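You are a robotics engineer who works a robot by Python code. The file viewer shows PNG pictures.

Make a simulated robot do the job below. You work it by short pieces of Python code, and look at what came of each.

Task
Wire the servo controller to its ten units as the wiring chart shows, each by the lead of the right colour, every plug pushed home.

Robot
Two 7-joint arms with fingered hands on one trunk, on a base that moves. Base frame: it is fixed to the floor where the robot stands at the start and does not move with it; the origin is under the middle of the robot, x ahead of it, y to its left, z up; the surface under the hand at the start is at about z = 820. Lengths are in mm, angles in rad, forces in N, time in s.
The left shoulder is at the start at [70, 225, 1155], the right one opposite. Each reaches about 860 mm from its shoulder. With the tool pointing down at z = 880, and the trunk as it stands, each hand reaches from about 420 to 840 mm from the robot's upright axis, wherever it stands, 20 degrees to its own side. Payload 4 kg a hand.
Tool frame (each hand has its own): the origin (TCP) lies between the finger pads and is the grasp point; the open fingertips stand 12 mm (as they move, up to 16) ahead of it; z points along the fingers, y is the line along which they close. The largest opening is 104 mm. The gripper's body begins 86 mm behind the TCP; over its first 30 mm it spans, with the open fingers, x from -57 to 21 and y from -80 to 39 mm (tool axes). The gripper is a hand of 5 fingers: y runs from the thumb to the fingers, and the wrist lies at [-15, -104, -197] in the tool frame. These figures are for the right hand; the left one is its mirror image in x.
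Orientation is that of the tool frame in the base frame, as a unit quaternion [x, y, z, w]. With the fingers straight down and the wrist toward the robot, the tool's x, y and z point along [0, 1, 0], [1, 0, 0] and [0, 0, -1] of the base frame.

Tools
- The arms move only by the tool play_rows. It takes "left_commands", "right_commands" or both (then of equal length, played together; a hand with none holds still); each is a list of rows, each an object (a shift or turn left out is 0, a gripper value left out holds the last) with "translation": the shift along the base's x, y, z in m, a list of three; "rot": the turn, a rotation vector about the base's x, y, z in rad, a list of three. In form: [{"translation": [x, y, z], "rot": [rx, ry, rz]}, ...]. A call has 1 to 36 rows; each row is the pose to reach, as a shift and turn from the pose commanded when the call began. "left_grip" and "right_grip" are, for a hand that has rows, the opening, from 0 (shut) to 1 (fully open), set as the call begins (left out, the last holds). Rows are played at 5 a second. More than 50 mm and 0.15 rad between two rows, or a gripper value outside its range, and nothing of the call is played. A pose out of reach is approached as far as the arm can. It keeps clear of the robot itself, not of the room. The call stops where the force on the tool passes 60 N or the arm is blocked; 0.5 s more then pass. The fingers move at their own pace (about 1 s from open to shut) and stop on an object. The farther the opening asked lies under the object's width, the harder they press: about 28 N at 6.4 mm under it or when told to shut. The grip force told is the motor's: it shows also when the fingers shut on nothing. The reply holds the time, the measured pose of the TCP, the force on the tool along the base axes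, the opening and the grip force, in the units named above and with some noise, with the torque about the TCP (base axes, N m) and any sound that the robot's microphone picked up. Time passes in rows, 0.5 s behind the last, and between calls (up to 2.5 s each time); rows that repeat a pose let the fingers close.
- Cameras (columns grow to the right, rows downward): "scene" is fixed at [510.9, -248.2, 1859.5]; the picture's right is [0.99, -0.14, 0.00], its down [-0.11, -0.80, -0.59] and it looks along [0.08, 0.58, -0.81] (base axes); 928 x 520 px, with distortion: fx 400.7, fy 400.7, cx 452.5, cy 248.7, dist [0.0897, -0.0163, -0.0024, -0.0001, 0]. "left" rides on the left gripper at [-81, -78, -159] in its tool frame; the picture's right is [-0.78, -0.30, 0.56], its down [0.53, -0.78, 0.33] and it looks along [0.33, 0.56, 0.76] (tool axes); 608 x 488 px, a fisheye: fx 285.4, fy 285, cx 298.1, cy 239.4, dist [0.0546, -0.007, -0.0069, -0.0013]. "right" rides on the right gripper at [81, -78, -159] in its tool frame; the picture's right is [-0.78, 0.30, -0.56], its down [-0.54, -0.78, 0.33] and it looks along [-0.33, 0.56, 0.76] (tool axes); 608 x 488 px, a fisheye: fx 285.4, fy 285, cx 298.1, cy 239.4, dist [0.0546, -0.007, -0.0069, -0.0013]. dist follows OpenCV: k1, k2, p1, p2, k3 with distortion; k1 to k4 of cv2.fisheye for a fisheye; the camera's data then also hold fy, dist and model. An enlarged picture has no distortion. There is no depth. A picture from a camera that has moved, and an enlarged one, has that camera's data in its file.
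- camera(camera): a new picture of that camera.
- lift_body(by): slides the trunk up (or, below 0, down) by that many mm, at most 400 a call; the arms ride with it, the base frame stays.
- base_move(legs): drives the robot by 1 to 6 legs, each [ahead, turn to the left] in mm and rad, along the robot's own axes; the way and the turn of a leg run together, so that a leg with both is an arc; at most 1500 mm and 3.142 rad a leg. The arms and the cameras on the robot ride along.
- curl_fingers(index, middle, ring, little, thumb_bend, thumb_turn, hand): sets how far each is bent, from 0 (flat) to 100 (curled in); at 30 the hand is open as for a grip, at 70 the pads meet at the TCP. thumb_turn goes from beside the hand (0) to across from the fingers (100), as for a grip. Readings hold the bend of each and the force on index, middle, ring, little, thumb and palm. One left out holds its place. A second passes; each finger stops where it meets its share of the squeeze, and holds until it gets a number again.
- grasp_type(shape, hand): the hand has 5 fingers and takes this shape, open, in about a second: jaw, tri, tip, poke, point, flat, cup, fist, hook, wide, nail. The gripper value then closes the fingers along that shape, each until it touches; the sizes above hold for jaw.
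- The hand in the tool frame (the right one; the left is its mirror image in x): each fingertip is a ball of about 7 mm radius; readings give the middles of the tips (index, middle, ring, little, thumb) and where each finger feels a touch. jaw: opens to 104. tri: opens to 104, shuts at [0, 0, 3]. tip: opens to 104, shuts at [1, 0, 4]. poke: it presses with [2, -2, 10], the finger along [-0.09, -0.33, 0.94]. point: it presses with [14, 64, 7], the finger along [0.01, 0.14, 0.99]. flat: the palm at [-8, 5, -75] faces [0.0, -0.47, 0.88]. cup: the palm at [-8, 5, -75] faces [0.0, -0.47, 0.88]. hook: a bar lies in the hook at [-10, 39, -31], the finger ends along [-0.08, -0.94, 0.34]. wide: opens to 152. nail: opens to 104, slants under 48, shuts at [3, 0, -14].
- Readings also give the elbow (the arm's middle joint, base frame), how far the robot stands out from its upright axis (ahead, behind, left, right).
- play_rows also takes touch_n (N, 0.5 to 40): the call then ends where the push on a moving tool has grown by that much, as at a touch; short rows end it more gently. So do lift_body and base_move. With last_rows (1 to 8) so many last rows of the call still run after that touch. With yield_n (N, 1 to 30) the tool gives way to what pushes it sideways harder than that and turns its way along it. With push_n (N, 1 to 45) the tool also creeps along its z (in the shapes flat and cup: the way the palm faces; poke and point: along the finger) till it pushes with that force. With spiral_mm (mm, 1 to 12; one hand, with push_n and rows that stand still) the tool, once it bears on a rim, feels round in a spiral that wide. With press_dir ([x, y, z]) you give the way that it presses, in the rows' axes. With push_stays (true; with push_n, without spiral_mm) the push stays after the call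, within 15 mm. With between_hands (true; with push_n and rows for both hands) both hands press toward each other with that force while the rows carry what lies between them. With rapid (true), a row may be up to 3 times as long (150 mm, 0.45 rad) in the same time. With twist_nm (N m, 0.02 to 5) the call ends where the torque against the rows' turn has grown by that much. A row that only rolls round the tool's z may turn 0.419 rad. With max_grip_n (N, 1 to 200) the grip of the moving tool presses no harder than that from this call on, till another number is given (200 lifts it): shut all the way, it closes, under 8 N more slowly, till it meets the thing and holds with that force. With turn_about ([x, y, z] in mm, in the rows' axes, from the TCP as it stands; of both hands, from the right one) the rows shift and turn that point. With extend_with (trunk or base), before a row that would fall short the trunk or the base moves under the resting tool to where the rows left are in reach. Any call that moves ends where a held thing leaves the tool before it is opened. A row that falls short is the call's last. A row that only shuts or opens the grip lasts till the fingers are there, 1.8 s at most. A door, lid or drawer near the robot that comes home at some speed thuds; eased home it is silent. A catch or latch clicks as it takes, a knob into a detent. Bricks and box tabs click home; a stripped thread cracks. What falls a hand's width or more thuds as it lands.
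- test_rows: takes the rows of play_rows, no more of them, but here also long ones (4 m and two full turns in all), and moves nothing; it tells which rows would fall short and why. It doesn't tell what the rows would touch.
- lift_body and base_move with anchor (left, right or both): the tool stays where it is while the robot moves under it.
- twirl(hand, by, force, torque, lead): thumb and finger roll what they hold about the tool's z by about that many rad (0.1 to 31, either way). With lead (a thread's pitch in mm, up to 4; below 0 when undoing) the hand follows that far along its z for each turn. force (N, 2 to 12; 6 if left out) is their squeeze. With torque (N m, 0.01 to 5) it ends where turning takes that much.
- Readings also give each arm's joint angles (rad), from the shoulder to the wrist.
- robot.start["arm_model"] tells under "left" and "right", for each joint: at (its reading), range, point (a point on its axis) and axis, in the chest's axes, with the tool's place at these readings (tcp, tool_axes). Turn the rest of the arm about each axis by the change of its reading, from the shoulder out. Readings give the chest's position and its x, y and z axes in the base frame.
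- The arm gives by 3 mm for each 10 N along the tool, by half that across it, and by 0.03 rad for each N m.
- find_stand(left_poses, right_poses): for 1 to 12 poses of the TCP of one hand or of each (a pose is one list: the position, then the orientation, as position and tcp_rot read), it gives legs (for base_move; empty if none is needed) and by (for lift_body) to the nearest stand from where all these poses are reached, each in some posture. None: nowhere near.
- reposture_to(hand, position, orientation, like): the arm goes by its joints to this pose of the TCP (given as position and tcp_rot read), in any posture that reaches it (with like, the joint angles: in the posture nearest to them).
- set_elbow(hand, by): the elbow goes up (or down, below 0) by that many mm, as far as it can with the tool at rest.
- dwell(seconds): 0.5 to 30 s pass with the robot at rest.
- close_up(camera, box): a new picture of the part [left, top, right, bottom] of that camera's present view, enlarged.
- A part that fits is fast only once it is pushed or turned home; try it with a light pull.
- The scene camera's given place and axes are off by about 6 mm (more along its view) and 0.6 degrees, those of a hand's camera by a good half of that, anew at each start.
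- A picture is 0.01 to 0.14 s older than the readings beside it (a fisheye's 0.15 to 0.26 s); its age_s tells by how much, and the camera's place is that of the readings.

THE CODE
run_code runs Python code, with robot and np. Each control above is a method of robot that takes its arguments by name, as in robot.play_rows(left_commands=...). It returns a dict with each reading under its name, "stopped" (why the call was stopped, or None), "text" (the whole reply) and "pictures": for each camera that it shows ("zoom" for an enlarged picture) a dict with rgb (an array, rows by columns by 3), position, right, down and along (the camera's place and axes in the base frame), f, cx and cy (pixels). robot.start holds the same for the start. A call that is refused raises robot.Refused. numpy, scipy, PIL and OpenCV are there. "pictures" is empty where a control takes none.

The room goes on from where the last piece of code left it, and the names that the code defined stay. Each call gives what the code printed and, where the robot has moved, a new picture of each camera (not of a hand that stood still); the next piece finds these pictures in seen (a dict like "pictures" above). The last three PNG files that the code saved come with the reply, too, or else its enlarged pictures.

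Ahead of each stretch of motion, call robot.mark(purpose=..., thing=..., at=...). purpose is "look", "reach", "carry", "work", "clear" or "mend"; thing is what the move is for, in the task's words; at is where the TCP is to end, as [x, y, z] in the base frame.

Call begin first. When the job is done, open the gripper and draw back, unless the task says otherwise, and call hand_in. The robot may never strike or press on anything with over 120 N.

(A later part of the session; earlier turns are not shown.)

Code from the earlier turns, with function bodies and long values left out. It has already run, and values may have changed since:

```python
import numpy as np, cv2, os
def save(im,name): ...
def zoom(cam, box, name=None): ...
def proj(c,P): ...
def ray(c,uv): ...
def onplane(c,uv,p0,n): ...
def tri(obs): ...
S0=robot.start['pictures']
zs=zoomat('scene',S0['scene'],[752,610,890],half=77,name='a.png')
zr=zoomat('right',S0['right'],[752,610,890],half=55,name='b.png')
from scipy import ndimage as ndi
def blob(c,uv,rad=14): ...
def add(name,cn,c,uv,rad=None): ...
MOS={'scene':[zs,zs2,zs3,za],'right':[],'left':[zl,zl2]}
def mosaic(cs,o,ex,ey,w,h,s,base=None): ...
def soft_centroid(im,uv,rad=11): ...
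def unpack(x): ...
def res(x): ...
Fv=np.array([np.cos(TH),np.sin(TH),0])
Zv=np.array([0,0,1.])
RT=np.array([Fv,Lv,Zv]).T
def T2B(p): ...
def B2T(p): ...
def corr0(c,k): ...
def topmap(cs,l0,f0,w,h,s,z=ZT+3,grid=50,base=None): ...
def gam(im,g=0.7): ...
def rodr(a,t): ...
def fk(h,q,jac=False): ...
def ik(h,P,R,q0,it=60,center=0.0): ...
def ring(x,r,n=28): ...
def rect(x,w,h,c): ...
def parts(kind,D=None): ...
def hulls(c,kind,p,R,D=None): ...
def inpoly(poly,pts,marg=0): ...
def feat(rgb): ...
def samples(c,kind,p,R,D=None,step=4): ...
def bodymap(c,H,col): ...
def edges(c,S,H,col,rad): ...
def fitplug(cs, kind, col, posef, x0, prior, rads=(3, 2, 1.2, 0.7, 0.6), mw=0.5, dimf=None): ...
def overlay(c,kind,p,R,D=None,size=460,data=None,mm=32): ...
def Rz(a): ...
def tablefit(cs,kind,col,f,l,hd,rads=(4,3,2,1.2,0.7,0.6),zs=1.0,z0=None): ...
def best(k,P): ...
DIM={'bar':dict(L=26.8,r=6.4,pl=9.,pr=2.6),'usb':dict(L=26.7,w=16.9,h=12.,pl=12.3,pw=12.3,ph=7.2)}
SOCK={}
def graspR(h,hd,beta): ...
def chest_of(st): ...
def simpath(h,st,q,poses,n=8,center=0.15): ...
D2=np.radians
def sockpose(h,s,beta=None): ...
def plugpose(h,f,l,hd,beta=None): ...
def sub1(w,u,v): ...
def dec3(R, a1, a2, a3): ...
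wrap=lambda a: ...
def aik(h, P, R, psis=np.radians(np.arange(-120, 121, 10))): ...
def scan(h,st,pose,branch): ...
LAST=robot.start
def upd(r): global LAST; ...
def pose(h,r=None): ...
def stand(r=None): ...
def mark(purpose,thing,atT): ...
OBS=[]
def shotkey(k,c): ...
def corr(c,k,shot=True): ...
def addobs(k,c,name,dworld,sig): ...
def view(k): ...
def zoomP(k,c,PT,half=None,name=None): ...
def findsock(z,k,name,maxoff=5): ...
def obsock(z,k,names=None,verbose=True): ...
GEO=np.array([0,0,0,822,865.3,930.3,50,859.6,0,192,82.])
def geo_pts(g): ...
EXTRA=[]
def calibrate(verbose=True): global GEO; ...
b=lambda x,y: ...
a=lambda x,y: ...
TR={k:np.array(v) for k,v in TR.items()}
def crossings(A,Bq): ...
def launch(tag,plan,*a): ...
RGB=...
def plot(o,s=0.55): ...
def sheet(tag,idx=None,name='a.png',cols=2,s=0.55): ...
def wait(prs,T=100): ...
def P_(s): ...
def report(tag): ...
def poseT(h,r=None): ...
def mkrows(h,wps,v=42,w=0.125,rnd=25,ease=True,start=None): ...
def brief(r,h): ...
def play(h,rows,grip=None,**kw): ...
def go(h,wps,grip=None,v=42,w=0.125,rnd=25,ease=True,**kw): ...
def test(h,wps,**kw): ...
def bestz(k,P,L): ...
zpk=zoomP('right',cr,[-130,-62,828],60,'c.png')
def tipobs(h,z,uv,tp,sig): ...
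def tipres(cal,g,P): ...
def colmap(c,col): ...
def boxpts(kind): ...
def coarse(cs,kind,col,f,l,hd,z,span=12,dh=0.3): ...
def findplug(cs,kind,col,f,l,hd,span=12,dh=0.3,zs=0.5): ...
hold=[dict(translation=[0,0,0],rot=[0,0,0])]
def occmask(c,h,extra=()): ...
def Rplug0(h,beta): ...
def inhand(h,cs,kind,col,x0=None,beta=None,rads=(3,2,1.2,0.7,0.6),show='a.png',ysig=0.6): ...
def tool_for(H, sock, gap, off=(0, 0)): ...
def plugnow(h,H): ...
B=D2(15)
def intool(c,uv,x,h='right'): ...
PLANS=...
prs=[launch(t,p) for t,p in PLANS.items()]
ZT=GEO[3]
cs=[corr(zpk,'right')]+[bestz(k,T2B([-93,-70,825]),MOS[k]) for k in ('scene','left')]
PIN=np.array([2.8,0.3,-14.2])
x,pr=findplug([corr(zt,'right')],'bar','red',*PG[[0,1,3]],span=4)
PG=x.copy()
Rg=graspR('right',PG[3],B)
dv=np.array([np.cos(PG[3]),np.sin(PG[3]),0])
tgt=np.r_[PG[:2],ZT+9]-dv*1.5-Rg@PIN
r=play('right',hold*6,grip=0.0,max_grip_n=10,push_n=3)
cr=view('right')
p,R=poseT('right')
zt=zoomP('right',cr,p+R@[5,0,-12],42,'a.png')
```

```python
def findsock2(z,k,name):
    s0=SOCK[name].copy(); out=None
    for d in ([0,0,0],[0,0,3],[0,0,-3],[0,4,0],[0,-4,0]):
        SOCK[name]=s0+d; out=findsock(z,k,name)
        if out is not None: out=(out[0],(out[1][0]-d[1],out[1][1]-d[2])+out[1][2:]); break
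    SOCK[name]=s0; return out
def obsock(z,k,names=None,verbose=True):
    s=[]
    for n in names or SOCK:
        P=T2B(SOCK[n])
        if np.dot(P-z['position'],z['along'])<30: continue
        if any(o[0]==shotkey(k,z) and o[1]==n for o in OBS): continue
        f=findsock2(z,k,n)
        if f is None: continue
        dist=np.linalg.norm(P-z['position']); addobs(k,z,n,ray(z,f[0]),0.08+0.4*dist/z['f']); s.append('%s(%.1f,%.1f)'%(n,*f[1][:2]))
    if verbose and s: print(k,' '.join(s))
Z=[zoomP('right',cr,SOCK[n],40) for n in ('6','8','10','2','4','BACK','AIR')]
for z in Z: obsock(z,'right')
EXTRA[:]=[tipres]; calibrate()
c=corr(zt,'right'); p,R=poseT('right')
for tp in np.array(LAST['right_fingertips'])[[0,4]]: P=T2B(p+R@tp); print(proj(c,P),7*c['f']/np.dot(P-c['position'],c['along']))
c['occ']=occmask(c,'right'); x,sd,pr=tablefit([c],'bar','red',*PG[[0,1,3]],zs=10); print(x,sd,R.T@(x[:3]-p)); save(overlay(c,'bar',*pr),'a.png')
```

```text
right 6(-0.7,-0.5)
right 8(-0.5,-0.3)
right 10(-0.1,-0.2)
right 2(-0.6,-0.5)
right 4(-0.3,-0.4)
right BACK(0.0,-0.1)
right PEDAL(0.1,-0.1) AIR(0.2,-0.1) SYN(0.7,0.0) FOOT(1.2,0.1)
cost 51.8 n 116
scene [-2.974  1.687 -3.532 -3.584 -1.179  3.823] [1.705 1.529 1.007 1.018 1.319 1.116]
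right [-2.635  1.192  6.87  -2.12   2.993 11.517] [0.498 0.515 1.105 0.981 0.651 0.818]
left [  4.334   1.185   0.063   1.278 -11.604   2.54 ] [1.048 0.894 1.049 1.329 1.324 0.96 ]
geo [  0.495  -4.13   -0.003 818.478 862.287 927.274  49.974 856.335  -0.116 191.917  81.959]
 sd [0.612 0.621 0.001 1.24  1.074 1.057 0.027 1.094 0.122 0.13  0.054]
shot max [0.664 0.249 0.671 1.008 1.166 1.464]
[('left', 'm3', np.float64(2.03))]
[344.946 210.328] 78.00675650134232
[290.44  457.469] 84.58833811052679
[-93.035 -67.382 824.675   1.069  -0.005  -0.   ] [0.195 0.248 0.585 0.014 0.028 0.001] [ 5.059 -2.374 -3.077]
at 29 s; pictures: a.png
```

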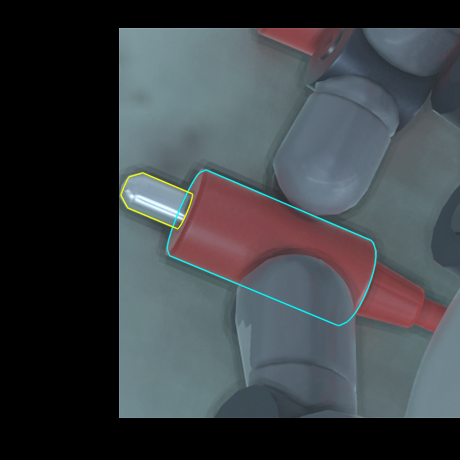

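```python
z3_=zoomP('right',cr,p+R@[5,22,-12],40,'a.png'); c3=corr(z3_,'right')
cs_=view('scene'); zs_=zoomP('scene',cs_,p+[0,0,10],40,'b.png')
for xx in (9,12,15): print(xx,intool(c,(330,25),xx).round(1),intool(c,(545,285),xx-15).round(1))
for xx in (2,4,6): print(xx,intool(c,(320,212),xx).round(1),intool(c,(272,440),xx).round(1))
print('neighbour in tool',R.T@(np.array([-59,-88.5,825])-p))
cl=view('left'); print(proj(corr(cl,'left'),T2B(p)))
```

```text
9 [ 9.  29.  -8.3] [ -6.    2.5 -31.1]
12 [ 12.   24.7 -14.2] [ -3.   -0.2 -35.3]
15 [ 15.   20.3 -20.2] [ -0.   -2.9 -39.4]
2 [ 2.  12.8 -4.8] [  2.  -11.6  -9. ]
4 [ 4.  10.5 -8.5] [  4.  -13.2 -12.6]
6 [  6.    8.3 -12.2] [  6.  -14.9 -16.2]
neighbour in tool [ 3.785 37.657 -3.652]
[600.945  59.252]
at 29 s; pictures: a.png, b.png
```

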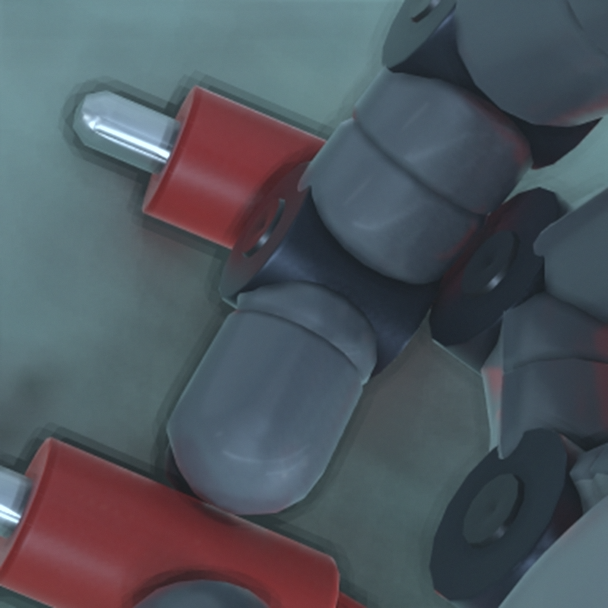

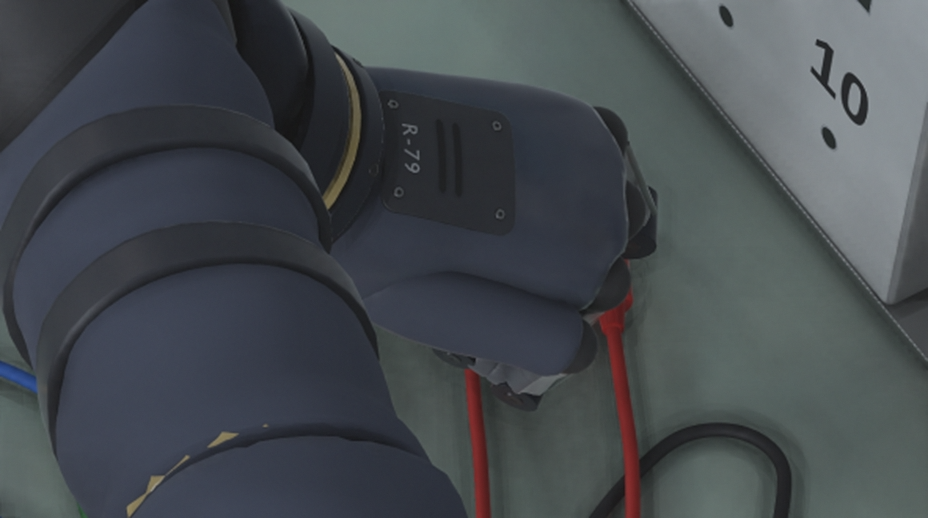

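```python
p,R=poseT('right'); sh=-R[:,1]*16+dv*13; sh[2]=1.2
mark('mend',"red lead's plug",p+sh)
r=go('right',[(p+sh,R)],v=6); print(r['right_fingertips'],r['right_finger forces'])
p,R=poseT('right')
r=go('right',[(p+[0,0,-1],R)],grip=21/104,v=0.4,ease=False); print(r['right_fingertips'])
cr=view('right'); p,R=poseT('right'); zt=zoomP('right',cr,p+R@[5,0,-8],48,'a.png')
x,pr=findplug([corr(zt,'right')],'bar','red',*(p+dv*4)[:2],PG[3],span=6); print(R.T@(x[:3]-p))
```

```text
t30.4 right at [-101.2  -52.2  821.6] F(tab) [ 0.8 -1.4  0. ] open 5.2 grip 10.3 q [ 1.39  0.83 -1.8   1.81 -2.51  1.29 -0.98] | stopped: None | right_touch: [[-0.7, 4.7, -6.6], -, -, -, [-1.5, -8.8, -6.9]] ; right joints allow a turn about the tool's z of: [4.887, -1.92]
[[4.2, 9.2, -13.3], [-8.0, -2.7, -59.3], [-25.1, -5.3, -64.6], [-37.5, -5.0, -71.3], [2.2, -14.6, -16.0]] [9.7, 0.1, 0.0, 0.0, 9.6, 0.0]
t32.3 right at [-100.3  -52.2  818.7] F(tab) [0.5 0.8 0.7] open 21.2 grip 0.0 q [ 1.39  0.83 -1.8   1.8  -2.51  1.28 -0.99] | stopped: None | right joints allow a turn about the tool's z of: [4.887, -1.92]
[[3.7, 17.9, -13.7], [-7.3, -4.3, -48.9], [-24.8, -6.6, -56.8], [-36.3, -8.3, -62.4], [3.1, -18.6, -13.8]]
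red score 1.00 [-100.2  -48.9  824.8] hd 71.8 pitch 0.4 roll -0.0
[ 4.399 -1.538 -5.173]
at 32 s; pictures: scene, right, a.png
```

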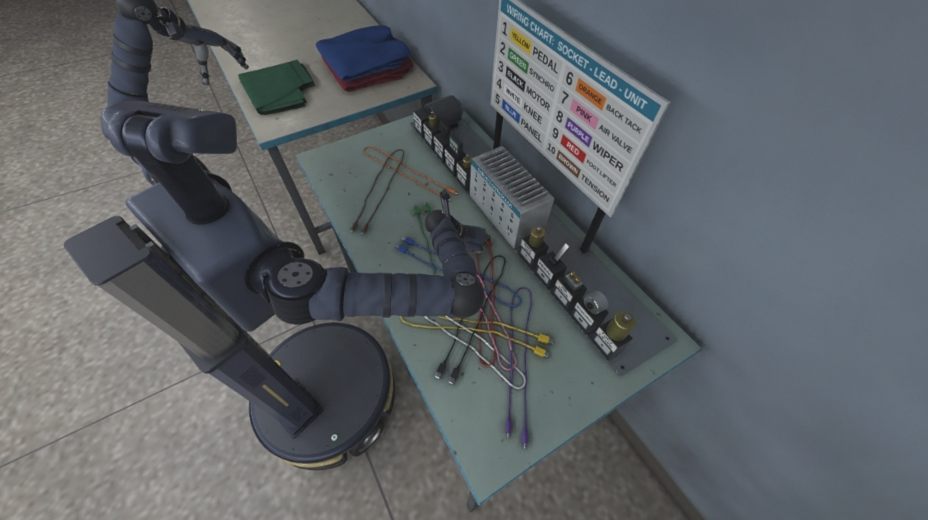

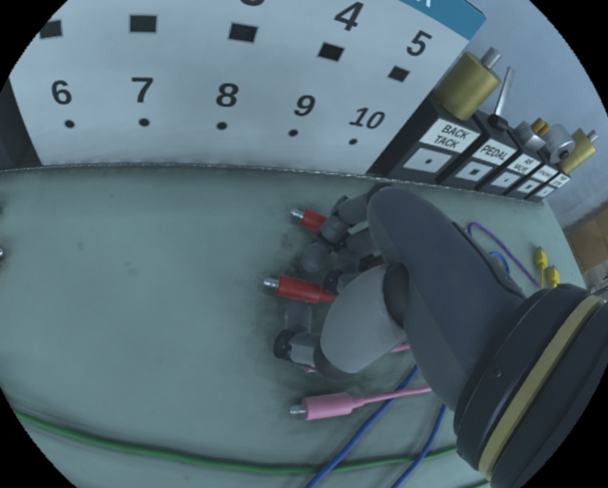

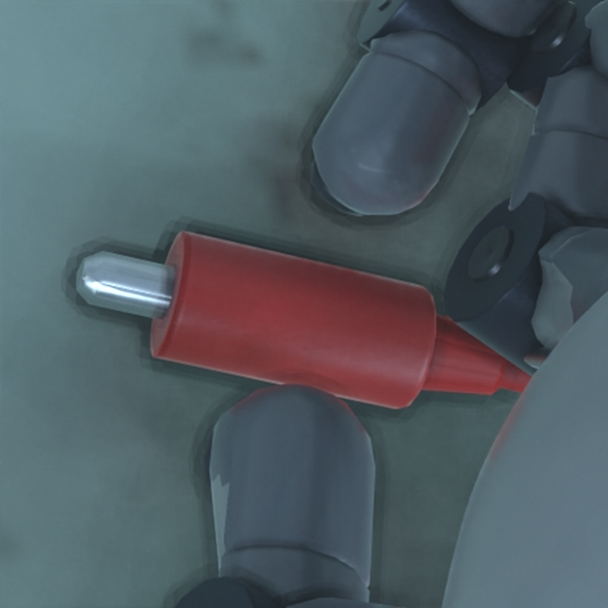

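```python
def scenezooms(boxes=((470,290),(490,370),(510,430),(440,230),(400,300),(560,340))):
    return [corr(zoom('scene',[x-77,y-43,x+77,y+43]),'scene') for x,y in boxes]
cs_=view('scene'); SZ=scenezooms()
A=topmap([corr(c,'scene') for c in MOS['scene']],150,0,800,470,1.8,base=corr(S0['scene'],'scene')); Bm=topmap(SZ,150,0,800,470,1.8,base=corr(cs_,'scene'))
save(gam(Bm),'a.png'); save(gam((A*0.4+Bm*0.6).astype(np.uint8)),'b.png')
```

```text
at 32 s; pictures: a.png, b.png
```

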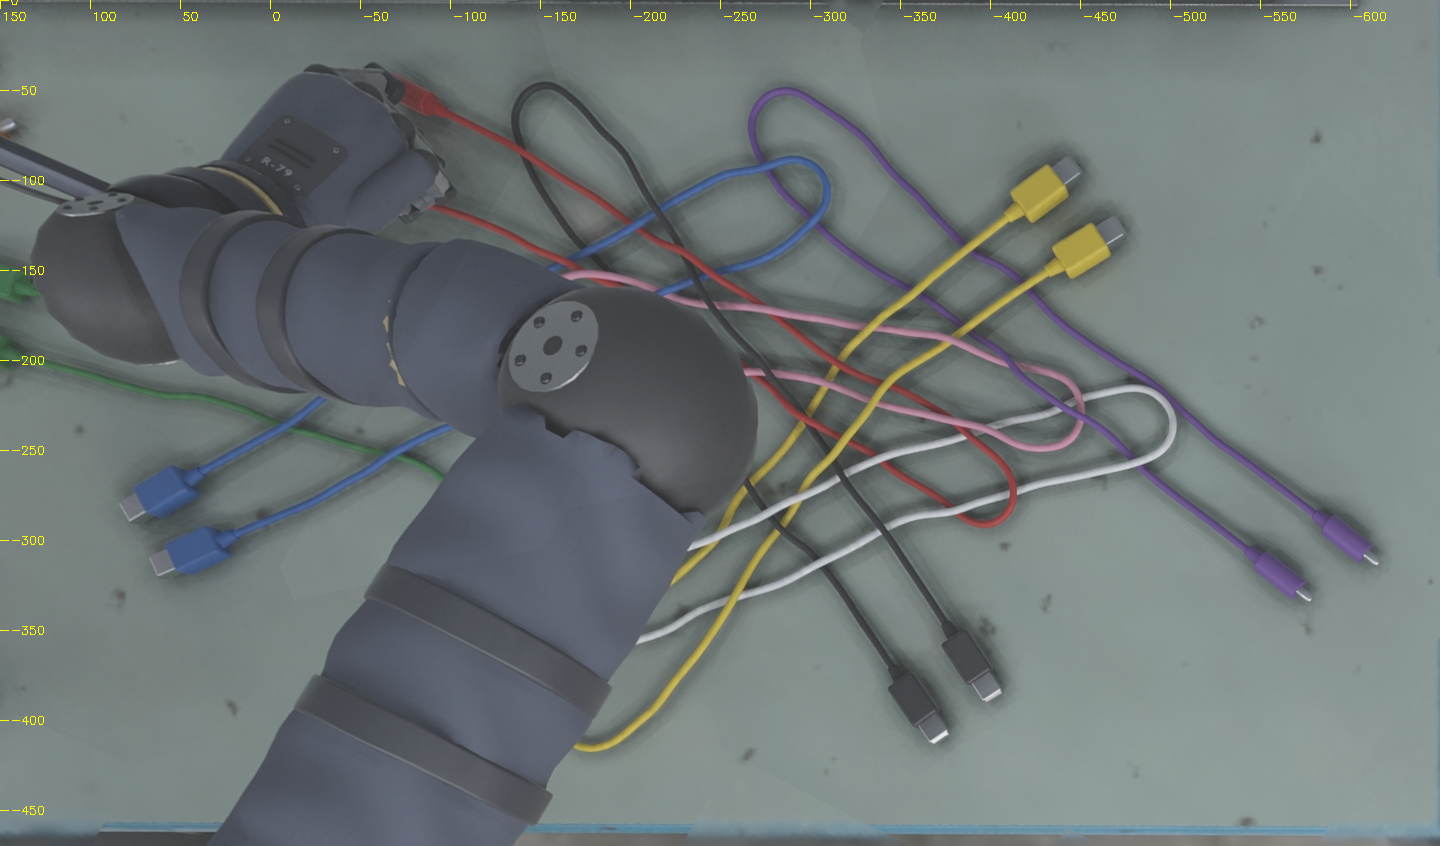

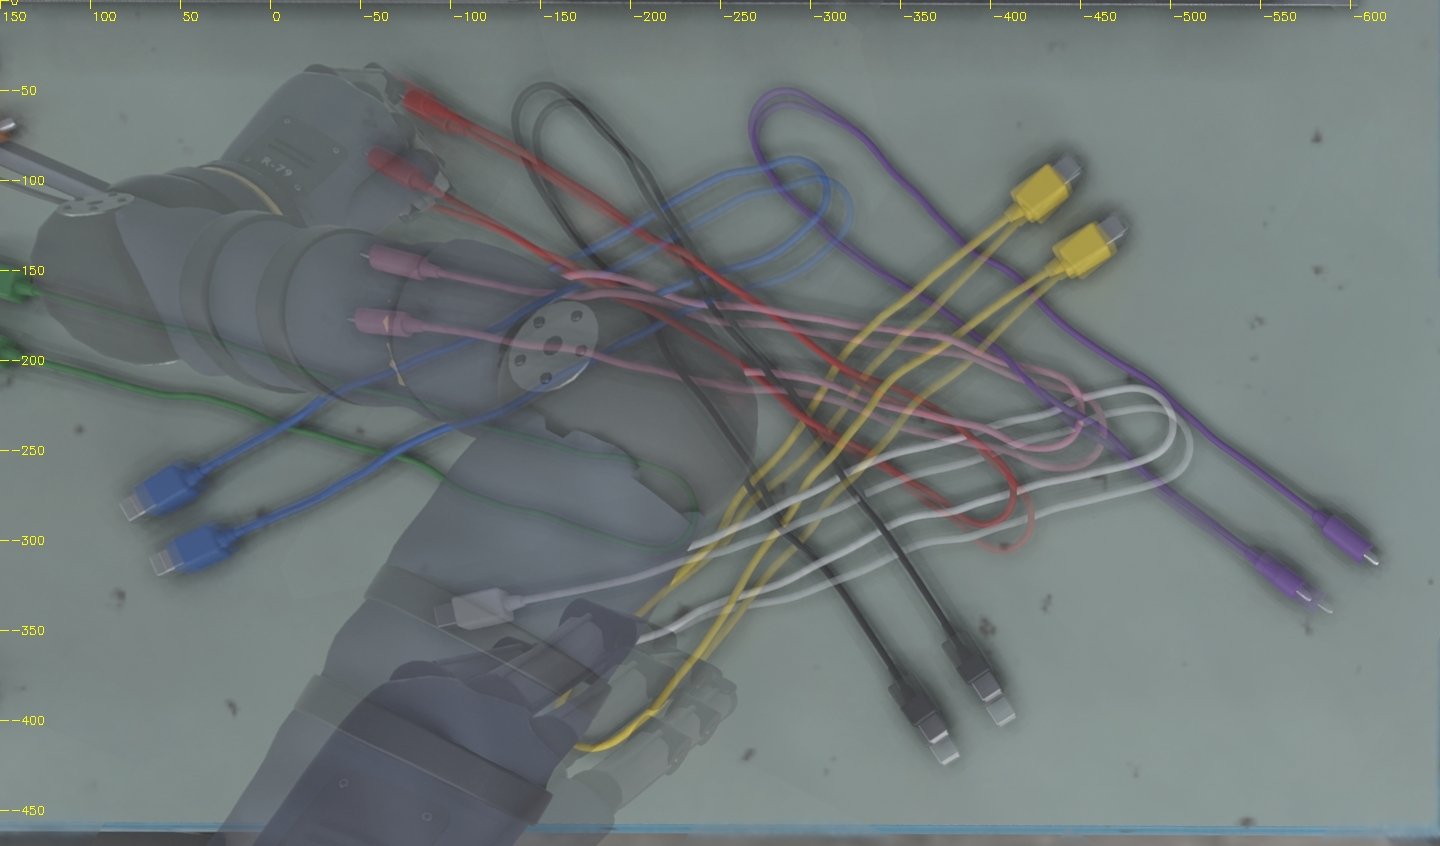

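```python
def strand3d(col,poly,camsets,step=2.5):
    s=np.r_[0,np.cumsum(np.linalg.norm(np.diff(poly,axis=0),axis=1))]; t=np.arange(0,s[-1],step)
    C=np.c_[np.interp(t,s,poly[:,1]),np.interp(t,s,poly[:,0])]; C=ndi.gaussian_filter1d(C,2,axis=0,mode='nearest')+[-1,-4]
    T=np.gradient(C,axis=0); T/=np.linalg.norm(T,axis=1)[:,None]; Nn=np.c_[-T[:,1],T[:,0]]; out=[]
    u=np.arange(-14,14.01,0.2)
    for c0,n,tt in zip(C,Nn,T):
        rows=[];rhs=[];ws=[]
        for k,L in camsets.items():
            P=T2B(np.r_[c0,ZT+4]); c=max(L,key=lambda c:min(*proj(c,P),*(np.array(c['rgb'].shape[1::-1])-proj(c,P)),60)*c['f'])
            if col not in c.setdefault('cm',{}): c['cm'][col]=colmap(c,col).astype(np.float32)
            uv=proj(c,T2B(np.c_[c0+u[:,None]*n,np.full(len(u),ZT+4)])).astype(np.float32)
            if uv.min()<0 or (uv>=np.array(c['rgb'].shape[1::-1])).any(): continue
            v=cv2.remap(c['cm'][col],uv[None,:,0],uv[None,:,1],cv2.INTER_LINEAR)[0]; Lb,m=ndi.label(v>0.5)
            if m==0: continue
            j=min(range(1,m+1),key=lambda j:abs(u[Lb==j].mean())); w=(Lb==j).sum()*0.2; o=u[Lb==j].mean()
            d=np.r_[c0,ZT+4]-B2T(c['position']); sl=(d[:2]@n)/d[2]; ww=w/np.hypot(1,sl)
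            if 3<ww<5.6: rows.append([1,-sl]); rhs.append(o); ws.append(ww)
        if len(rows)>=2 and np.ptp(np.array(rows)[:,1])>0.3:
            a=np.linalg.lstsq(np.array(rows),np.array(rhs),rcond=None)[0]; out.append([*(c0+a[0]*n),4+a[1],np.mean(ws)])
        else: out.append([*c0,np.nan,np.nan])
    return t,np.array(out)
CS={k:[corr(c,k) for c in MOS[k]] for k in MOS}
ST={col:strand3d(col,TR[col][1:-1],CS) for col in ('blue','pink','red','yellow','green','purple')}
im=np.full((6*170,1700,3),255,np.uint8)
for i,(col,(t,o)) in enumerate(ST.items()):
    y0=170*i+150; print(col,np.nanmedian(o[:,3]))
    for z in (0,4,8,12): cv2.line(im,(0,y0-z*9),(1700,y0-z*9),(200,200,200),1)
    for tt,q in zip(t,o):
        if np.isfinite(q[2]): cv2.circle(im,(int(tt*2),int(y0-q[2]*9)),2,RGB[col],-1)
    s=np.r_[0,np.cumsum(np.linalg.norm(np.diff(TR[col][1:-1],axis=0),axis=1))]
    for k2 in TR:
        if k2!=col:
            for a_,b_,pt in crossings(TR[col][1:-1],TR[k2]):
                xx=int(np.interp(a_,np.arange(len(s)),s)*2); cv2.line(im,(xx,y0-140),(xx,y0+8),RGB[k2] if k2!='white' else (170,170,170),1)
save(im,'a.png')
```

```text
blue 4.6804076829580845
pink 4.645399105258376
red 4.325732843236634
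yellow 4.9453485838165525
green 4.790604383363484
purple 4.173250138320807
at 32 s; pictures: a.png
```

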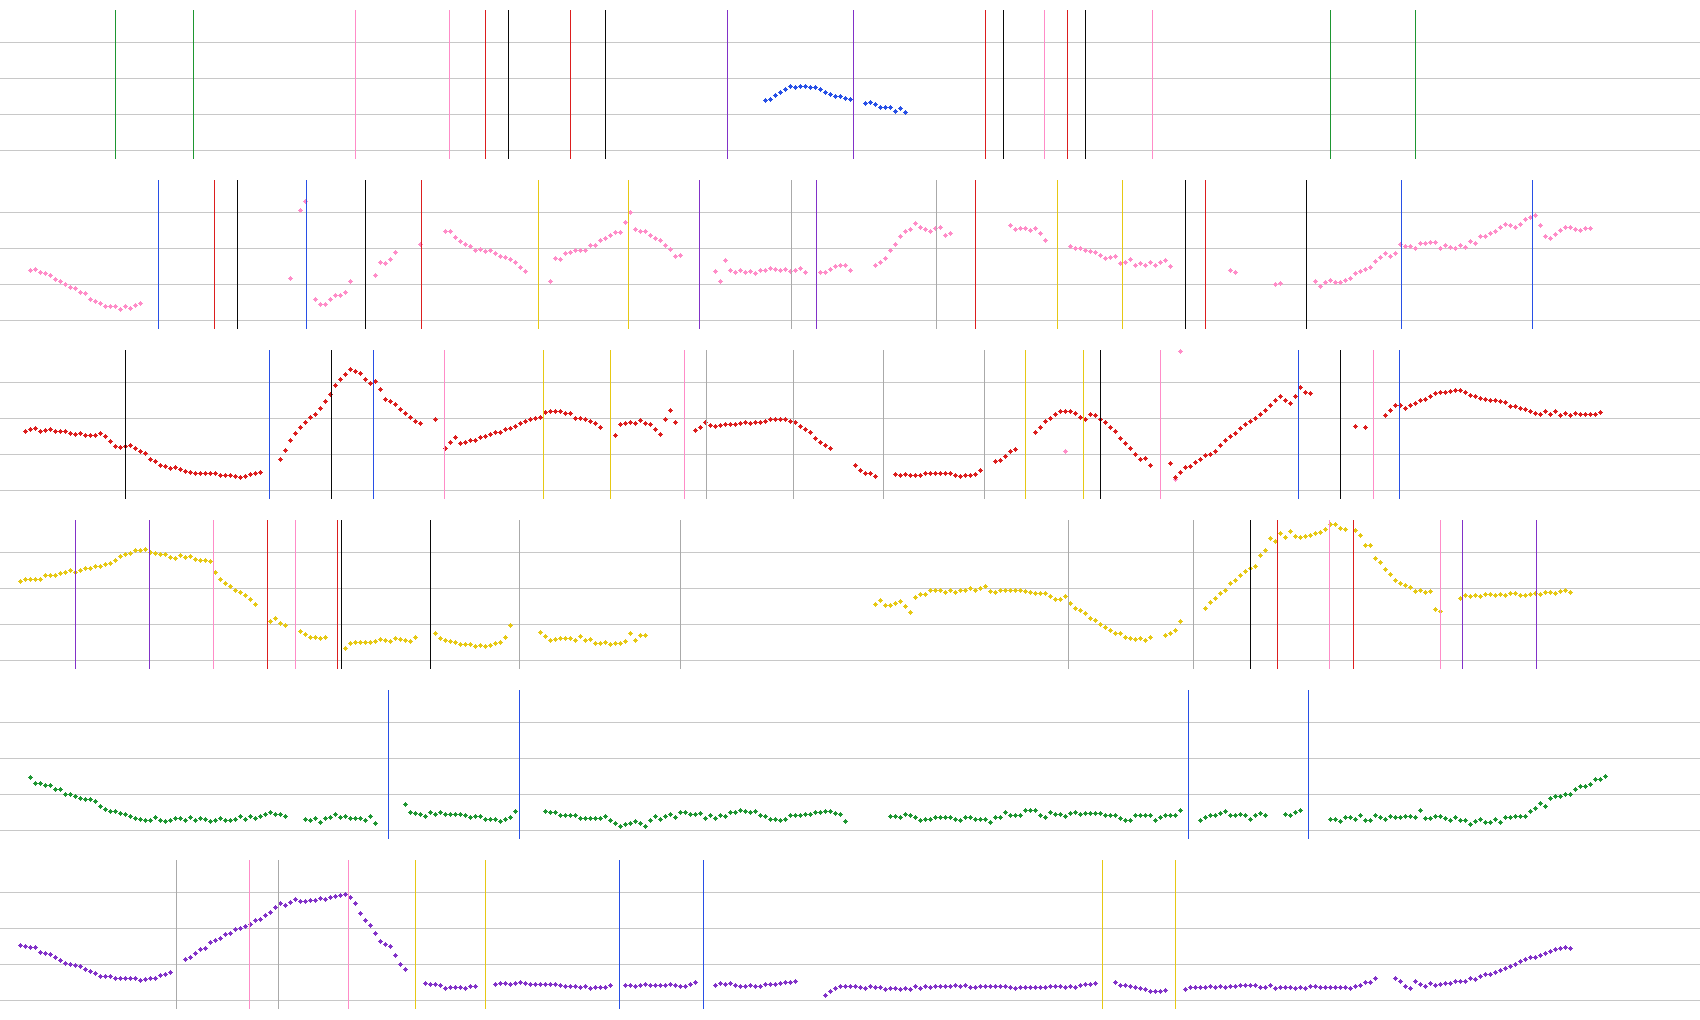

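```python
z4_=zoomP('right',cr,p+R@[8,40,-25],55,'a.png'); c4=corr(z4_,'right')
im=z4_['rgb'].copy()
for y in range(10,70,10):
    for zz in range(-80,0,10):
        uv=proj(c4,T2B(p+R@[14,y,zz])); cv2.circle(im,tuple(int(v) for v in uv),2,(255,255,0),-1)
        if zz%20==0 and y%20==0: cv2.putText(im,'%d,%d'%(y,zz),(int(uv[0])+3,int(uv[1])),0,0.4,(255,255,0),1)
save(gam(im),'a.png')
c4['occ']=None
x,pr=findplug([c4]+[max(SZ,key=lambda c:min(*proj(c,T2B([-53,-82,825])),*(np.array([928,518])-proj(c,T2B([-53,-82,825])))))],'bar','red',-54,-82,1.05,span=8)
save(overlay(c4,'bar',*pr),'b.png')
```

```text
red score 0.58 [-51.9 -76.9 824.3] hd 60.9 pitch 2.8 roll -0.0
at 32 s; pictures: a.png, b.png
```

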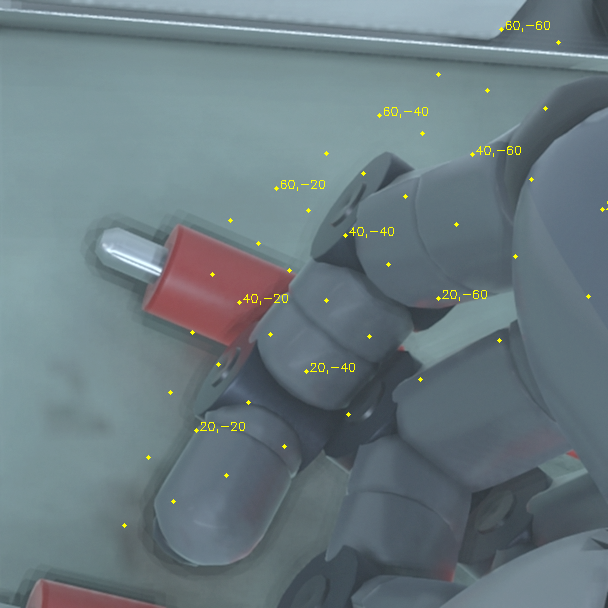

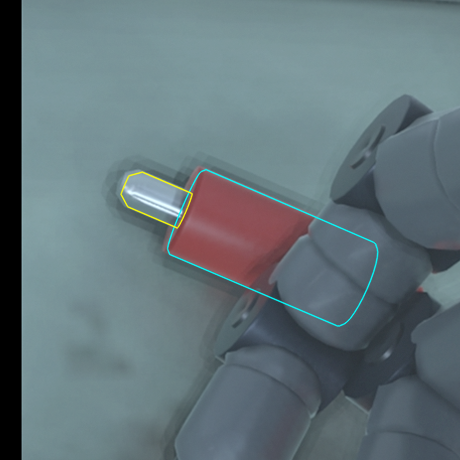

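```python
PG=x.copy(); hd=PG[3]-D2(6); Rg=graspR('right',hd,B); dv=np.array([np.cos(PG[3]),np.sin(PG[3]),0])
PIN=np.array([4.2,0.6,-14.0])
tgt=np.r_[PG[:2],ZT+9]-dv*2-Rg@PIN; print(tgt); p,R=poseT('right')
mark('reach',"red lead's plug",tgt)
r=go('right',[(p+[0,0,15],R),(tgt+[0,0,20],Rg),(tgt+[0,0,11],Rg)],v=12,rnd=8)
cr=view('right'); p,R=poseT('right'); zt=zoomP('right',cr,p+R@[2,5,-8],55,'a.png')
x,pr=findplug([corr(zt,'right')],'bar','red',*PG[[0,1,3]],span=4); print(R.T@(x[:3]-p))
```

```text
[-53.576 -78.624 813.245]
t34.6 right at [-52.2 -78.  823.4] F(tab) [-0.4  0.1  0.3] open 21.2 grip 0.0 q [ 1.4   0.83 -1.78  1.64 -2.45  1.23 -1.05] | stopped: None | right joints allow a turn about the tool's z of: [2.443, -2.094]
red score 1.00 [-51.7 -76.6 824.5] hd 62.4 pitch 0.3 roll -0.0
[ 1.614 -0.387 -0.704]
at 35 s; pictures: scene, right, a.png
```

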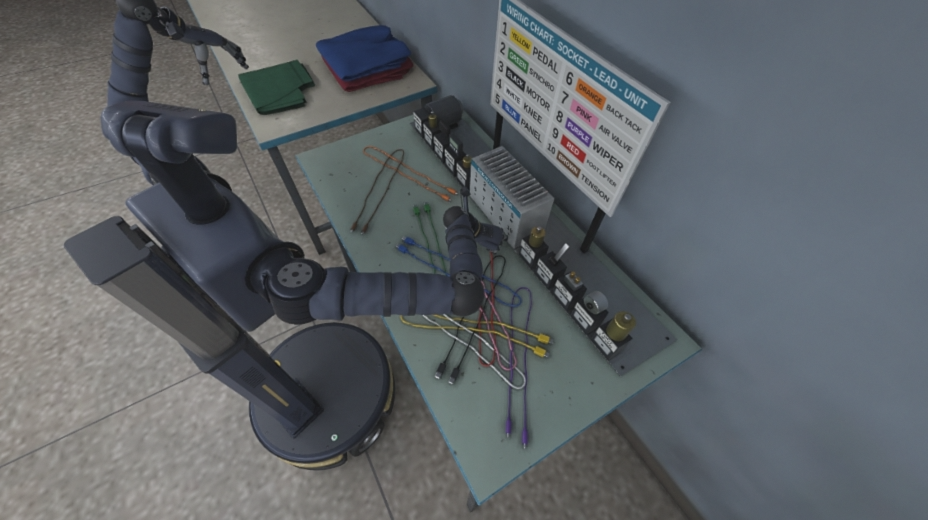

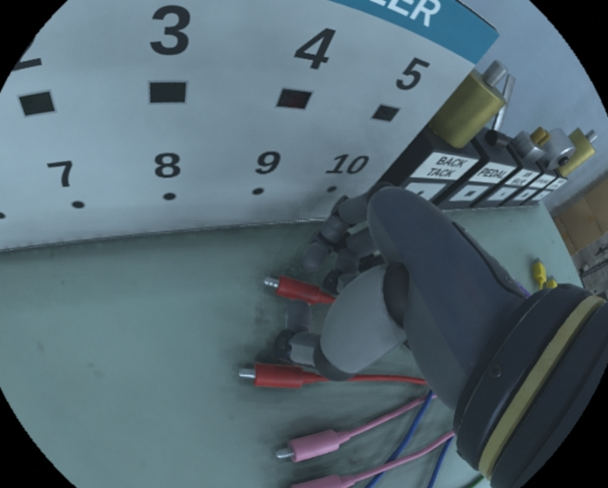

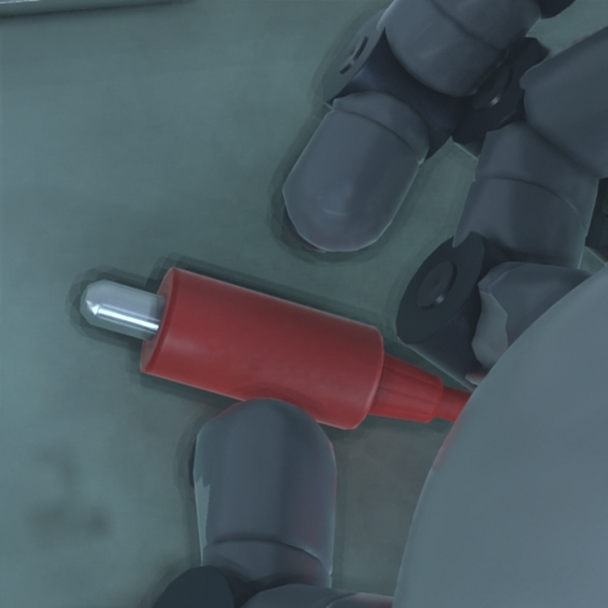

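```python
PG=x.copy(); dv=np.array([np.cos(PG[3]),np.sin(PG[3]),0])
tgt=np.r_[PG[:2],ZT+9]-dv*2-Rg@PIN
r=go('right',[(tgt+[0,0,6],Rg),(tgt+[0,0,-4],Rg)],v=2,rnd=2,ease=False,touch_n=3); print(r['right_fingertips'],r['right_finger forces'])
cr=view('right'); p,R=poseT('right'); zt=zoomP('right',cr,p+R@[4,0,-12],48,'a.png')
```

```text
t36.9 right at [-54.8 -77.9 813.7] F(tab) [ 1.1 -0.4  0.9] open 21.2 grip 0.0 q [ 1.38  0.82 -1.78  1.63 -2.46  1.23 -1.03] | stopped: stopped in row 8 (right hand): the force on the tool changed by as much as was asked; the commanded pose now lies on the row's line, as far along as the tool got | right_touch: [-, -, -, -, [-2.4, -19.8, -6.8]] ; right joints allow a turn about the tool's z of: [2.443, -2.094] ; stopped in row 8 (right hand): the force on the tool changed by as much as was asked; the commanded pose now lies on the row's line, as far along as the tool got
[[2.0, 18.6, -14.3], [-7.3, -4.3, -48.9], [-25.7, -7.5, -54.8], [-36.5, -9.4, -61.6], [1.8, -18.3, -14.7]] [0.0, 0.1, 0.0, 0.0, 1.5, 0.0]
at 37 s; pictures: scene, right, a.png
```

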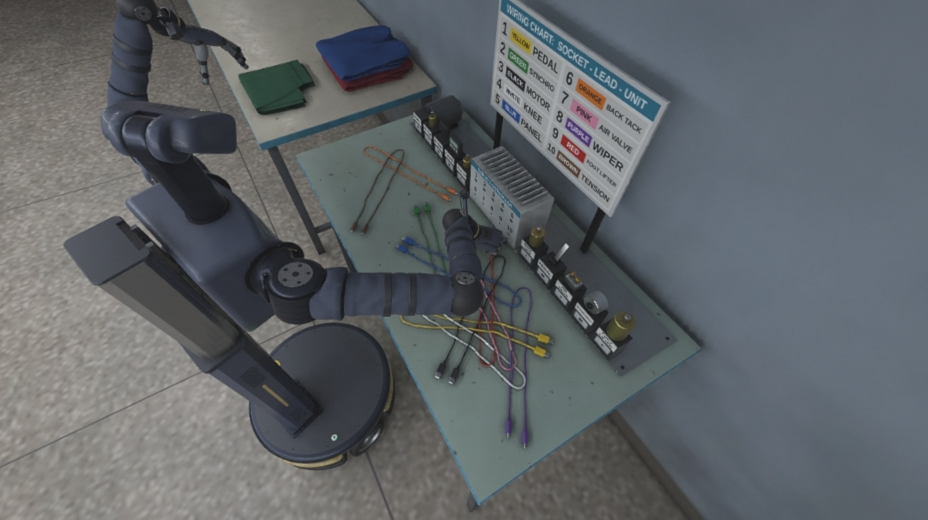

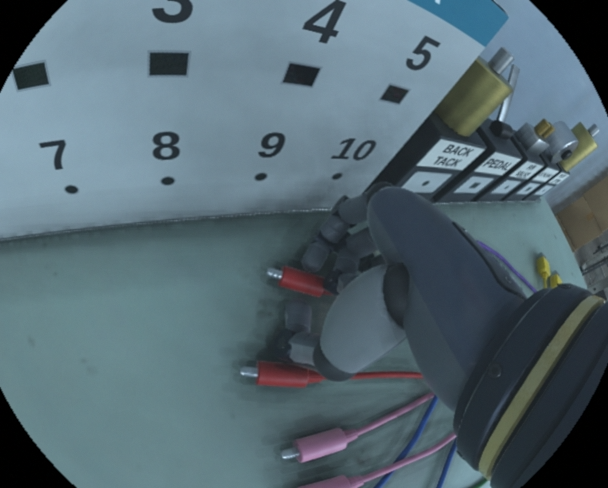

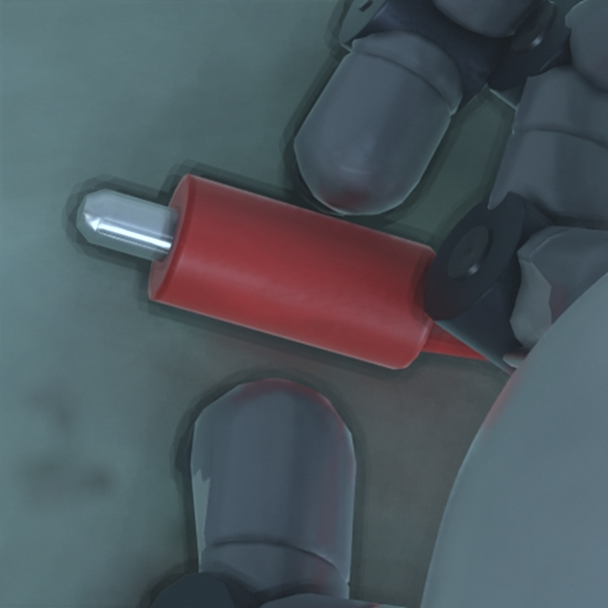

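```python
r=play('right',hold*4,grip=0.0,max_grip_n=15,push_n=3); print(r['right_fingertips'],r['right_finger forces'],r['right_bend'])
def occmask(c,h):
    p,R=poseT(h); tp=np.array(LAST[h+'_fingertips']); m=np.zeros(c['rgb'].shape[:2],np.uint8); sx=1 if h=='right' else -1
    th,ix=tp[4]+[1.3*sx,0,0],tp[0]+[1.3*sx,0,0]
    ch=[(th,8.3,th+[0,-23,-9],9.5),(ix,8.3,ix+[0,14,-6],9),(np.array([-9*sx,2,-33.]),11,np.array([-12*sx,-6,-50.]),11),(np.array([-5*sx,-42,-65.]),21,np.array([-8*sx,-38,-80.]),24)]
    for a,ra,b_,rb in ch:
        for t in np.linspace(0,1,8):
            P=T2B(p+R@(a*(1-t)+b_*t)); uv=proj(c,P); rr=(ra*(1-t)+rb*t)*c['f']/np.dot(P-c['position'],c['along'])
            if np.abs(uv).max()<1e4: cv2.circle(m,tuple(int(v) for v in uv.round()),int(rr),1,-1)
    return m>0
def handshot(h,half=44):
    cr=view(h); p,R=poseT(h); sx=1 if h=='right' else -1
    return corr(zoomP(h,cr,p+R@[10*sx,0,-10],half),h)
c=handshot('right'); H=inhand('right',[c],'bar','red',np.array([5.5,0,-11,0.12,0,0]))
```

```text
t39.1 right at [-54.4 -76.8 813. ] F(tab) [ 0.1 -0.6  2.5] open 7.6 grip 14.9 q [ 1.37  0.82 -1.78  1.63 -2.47  1.23 -1.03] | stopped: None | left_mean force: [0.17, -0.03, 0.03] ; right_mean force: [0.24, -0.79, 3.09] ; right_touch: [[5.1, 6.4, -12.9], -, -, -, [4.2, -7.9, -13.7]] ; right joints allow a turn about the tool's z of: [2.269, -2.094]
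[[6.6, 8.9, -13.6], [-8.2, -2.8, -59.0], [-25.8, -5.0, -66.1], [-36.7, -6.2, -70.6], [2.9, -13.1, -16.2]] [12.7, 0.0, 0.0, 0.0, 13.5, 0.1] [75.0, 100.0, 100.0, 100.0, 50.0, 100.0]
in hand: centre [  5.    -1.28 -11.31] pinch in plug [-0.6  1.   3.5] yaw pitch roll [11.9 -5.5 -0. ] sd [0.28 0.29 0.57] [0.6 1.3 0.1]
at 39 s; pictures: scene, right, a.png
```

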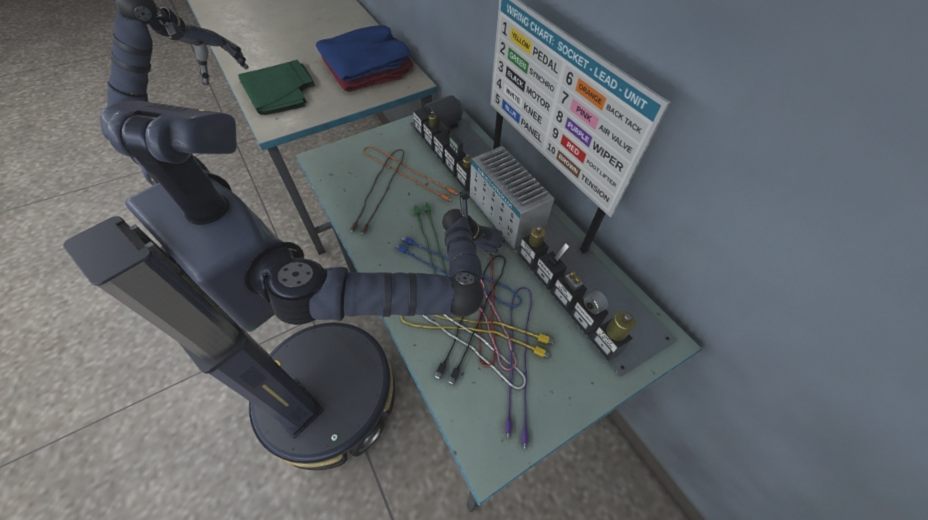

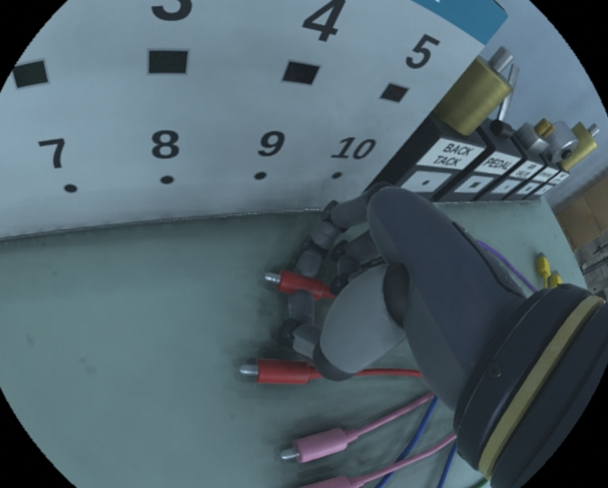

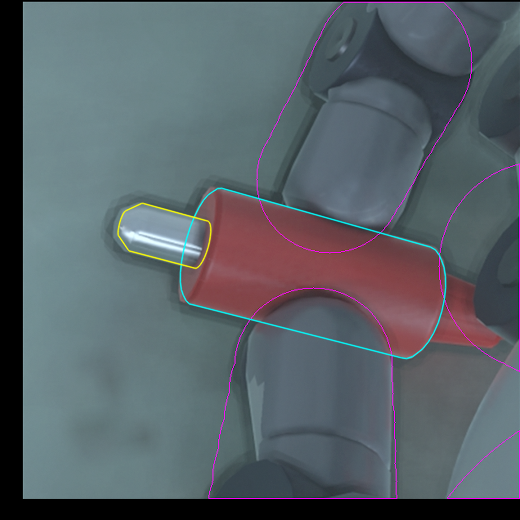

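```python
def inhand(h,cs,kind,col,x0=None,beta=None,rads=(3,2,1.2,0.7,0.6),show='a.png',ref=None,sig=None):
    beta=B if beta is None else beta; p,R=poseT(h); R0=Rplug0(h,beta); tp=np.array(LAST[h+'_fingertips']); mid=(tp[0]+tp[4])/2
    def loc(x): return x[:3],R0@Rz(x[3])@rodr([0,1,0],x[4])@rodr([1,0,0],x[5])
    def posef(x):
        c_,Rl=loc(x); Rw=RT@R@Rl; return T2B(p+R@c_)+Rw[:,0]*DIM[kind]['L']/2,Rw
    for c in cs:
        if c['cam']==h: c['occ']=occmask(c,h)
    xi=np.array(x0 if x0 is not None else np.r_[mid+R0@[2,0,-3],0,0,0],float)
    ref=xi if ref is None else ref; sg=np.array(sig if sig is not None else [3,2,2,0.2,0.25,0.15],float)
    if kind=='bar': sg[5]=1e-3
    x,sd,data=fitplug(cs,kind,col,posef,xi,lambda x:(x-ref)/sg,rads)
    c_,Rl=loc(x); print('in hand: centre',c_.round(2),'pinch in plug',(Rl.T@(mid-c_)).round(1),'yaw pitch roll',np.degrees(x[3:]).round(1),'sd',sd[:3].round(2),np.degrees(sd[3:]).round(1))
    ims=[overlay(c,kind,*posef(x),size=560,mm=26) for c in cs]
    if show: save(np.hstack(ims),show)
    return dict(x=x,c=c_,R=Rl,kind=kind,col=col,beta=beta,ims=ims,cs=cs)
p,R=poseT('right'); x,sd,pr=tablefit([c],'bar','red',*(p+R@H['c'])[:2],1.1,zs=0.3); cc=R.T@(x[:3]-p); print(x,cc)
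H0=inhand('right',[c],'bar','red',np.r_[cc,0.13,0,0],sig=[3,1,0.4,0.2,0.008,1],show='b.png')
Pt,Rt=tool_for(H0,'9',14); print(Pt)
mark('carry',"red lead's plug to socket 9",Pt)
r=go('right',[(p+[0,0,24],R),(Pt+[-12,0,0],Rt),(Pt,Rt)],v=12,w=0.1,rnd=12); print(r['right_fingertips'],r['right_finger forces'])
c=handshot('right'); H=inhand('right',[c],'bar','red',H0['x'],sig=[2,1,1.5,0.05,0.3,1]); print(plugnow('right',H)[0]-SOCK['9'])
```

```text
[-54.219 -74.403 825.042   1.127  -0.006  -0.   ] [  5.052  -1.233 -11.117]
in hand: centre [  4.91  -1.08 -10.8 ] pinch in plug [-1.   1.2  3.9] yaw pitch roll [ 9.6 -0.  -0. ] sd [0.16 0.16 0.31] [0.3 0.4 0.1]
[-38.174 -54.719 850.585]
t42.4 right at [-38.6 -56.2 847.8] F(tab) [-0.7  0.1 -0.1] open 7.9 grip 7.0 q [ 1.37  0.34 -1.59  0.97 -2.17  1.88 -0.4 ] | stopped: None | right_touch: [[2.8, 4.9, -13.7], -, -, -, [4.6, -8.1, -14.2]] ; right joints allow a turn about the tool's z of: [1.047, -2.618]
[[3.7, 9.8, -14.1], [-8.4, -2.1, -59.0], [-25.4, -5.3, -65.8], [-37.1, -5.0, -70.2], [2.4, -12.7, -14.5]] [6.4, 0.1, 0.0, 0.0, 5.5, 0.0]
in hand: centre [  4.75  -1.   -10.97] pinch in plug [-2.5  0.9  2.7] yaw pitch roll [ 9.7  2.  -0. ] sd [1.38 0.88 1.29] [ 2.8 14.3  0.1]
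[-14.578  -1.426  -3.505]
at 43 s; pictures: scene, right, b.png, a.png
```

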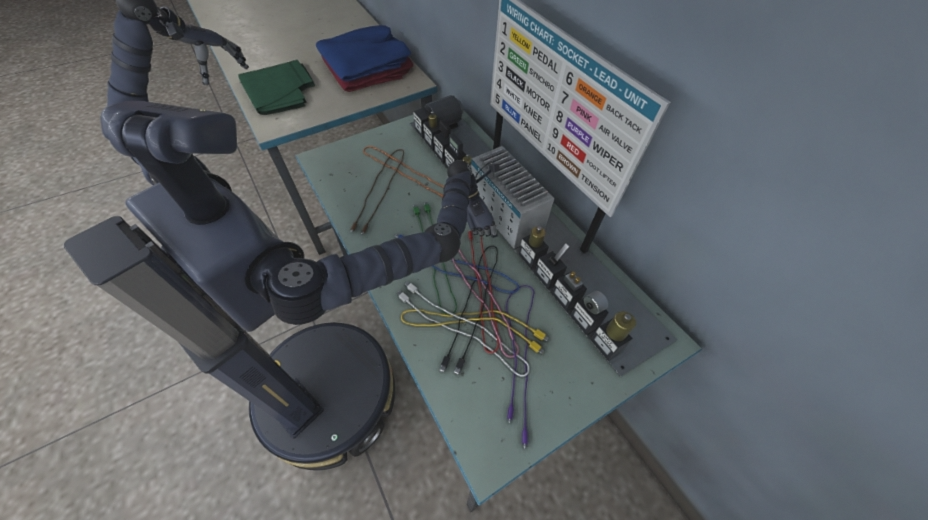

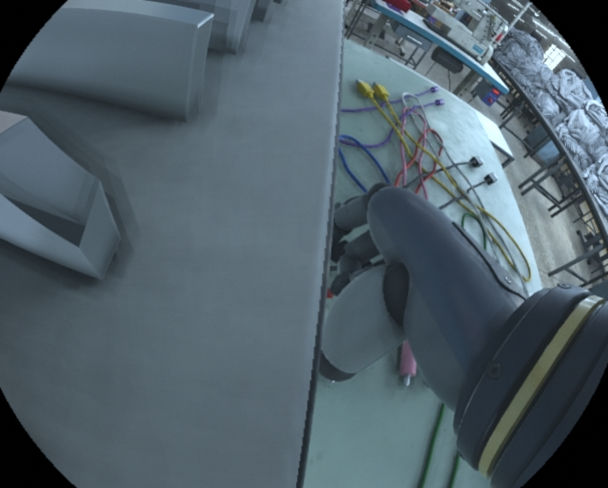

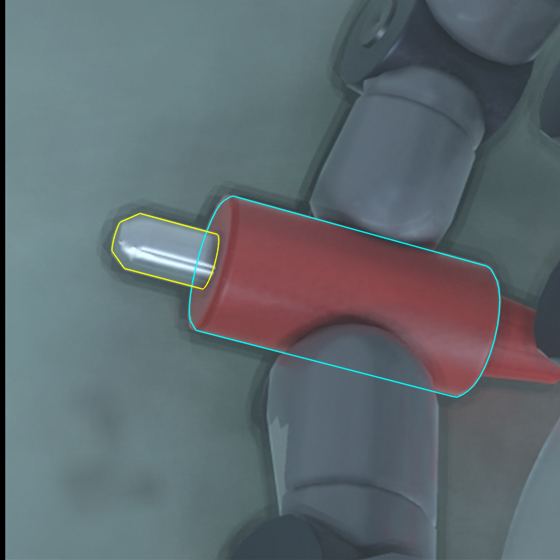

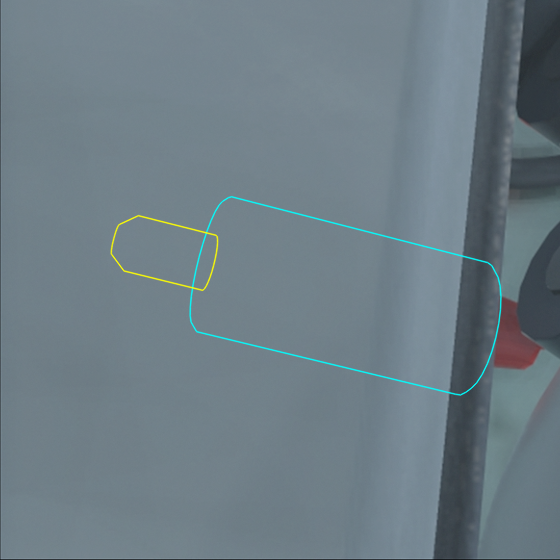

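```python
p,R=poseT('right'); cs_=view('scene'); zs_=zoomP('scene',cs_,p+[10,0,30],50,'b.png'); cl=view('left'); print(proj(corr(cl,'left'),T2B(p)))
cr=view('right'); cR=corr(cr,'right'); print('cam',B2T(cR['position']))
print('top front edge',[B2T(onplane(corr(zs,'scene'),uv,T2B(SOCK['8']),Fv)).round(1) for uv in [(664,317),(520,160)]])
print('edge from hand cam',[B2T(onplane(cR,uv,T2B([0,0,985]),Zv)).round(1) for uv in [(338,100),(330,250),(310,400)]])
print('fin',tri([(corr(zs,'scene'),(669,252)),(corr(zr,'right'),(476,432))])[0].round(1), B2T(tri([(corr(zs,'scene'),(669,252)),(corr(zr,'right'),(476,432))])[0]))
zl_=zoomP('left',cl,p+[10,0,30],45,'c.png')
```

```text
[584.888  39.453]
cam [  13.598   11.399 1013.823]
top front edge [array([   0.5, -138.5,  993. ]), array([  0.5, -18.5, 991.9])]
edge from hand cam [array([  1.8, -43. , 985. ]), array([  1.4,  -7. , 985. ]), array([  1.9,  11.1, 985. ])]
fin [ 811.   489.1 1010.4] [  16.502 -116.294 1010.414]
at 43 s; pictures: b.png, c.png
```

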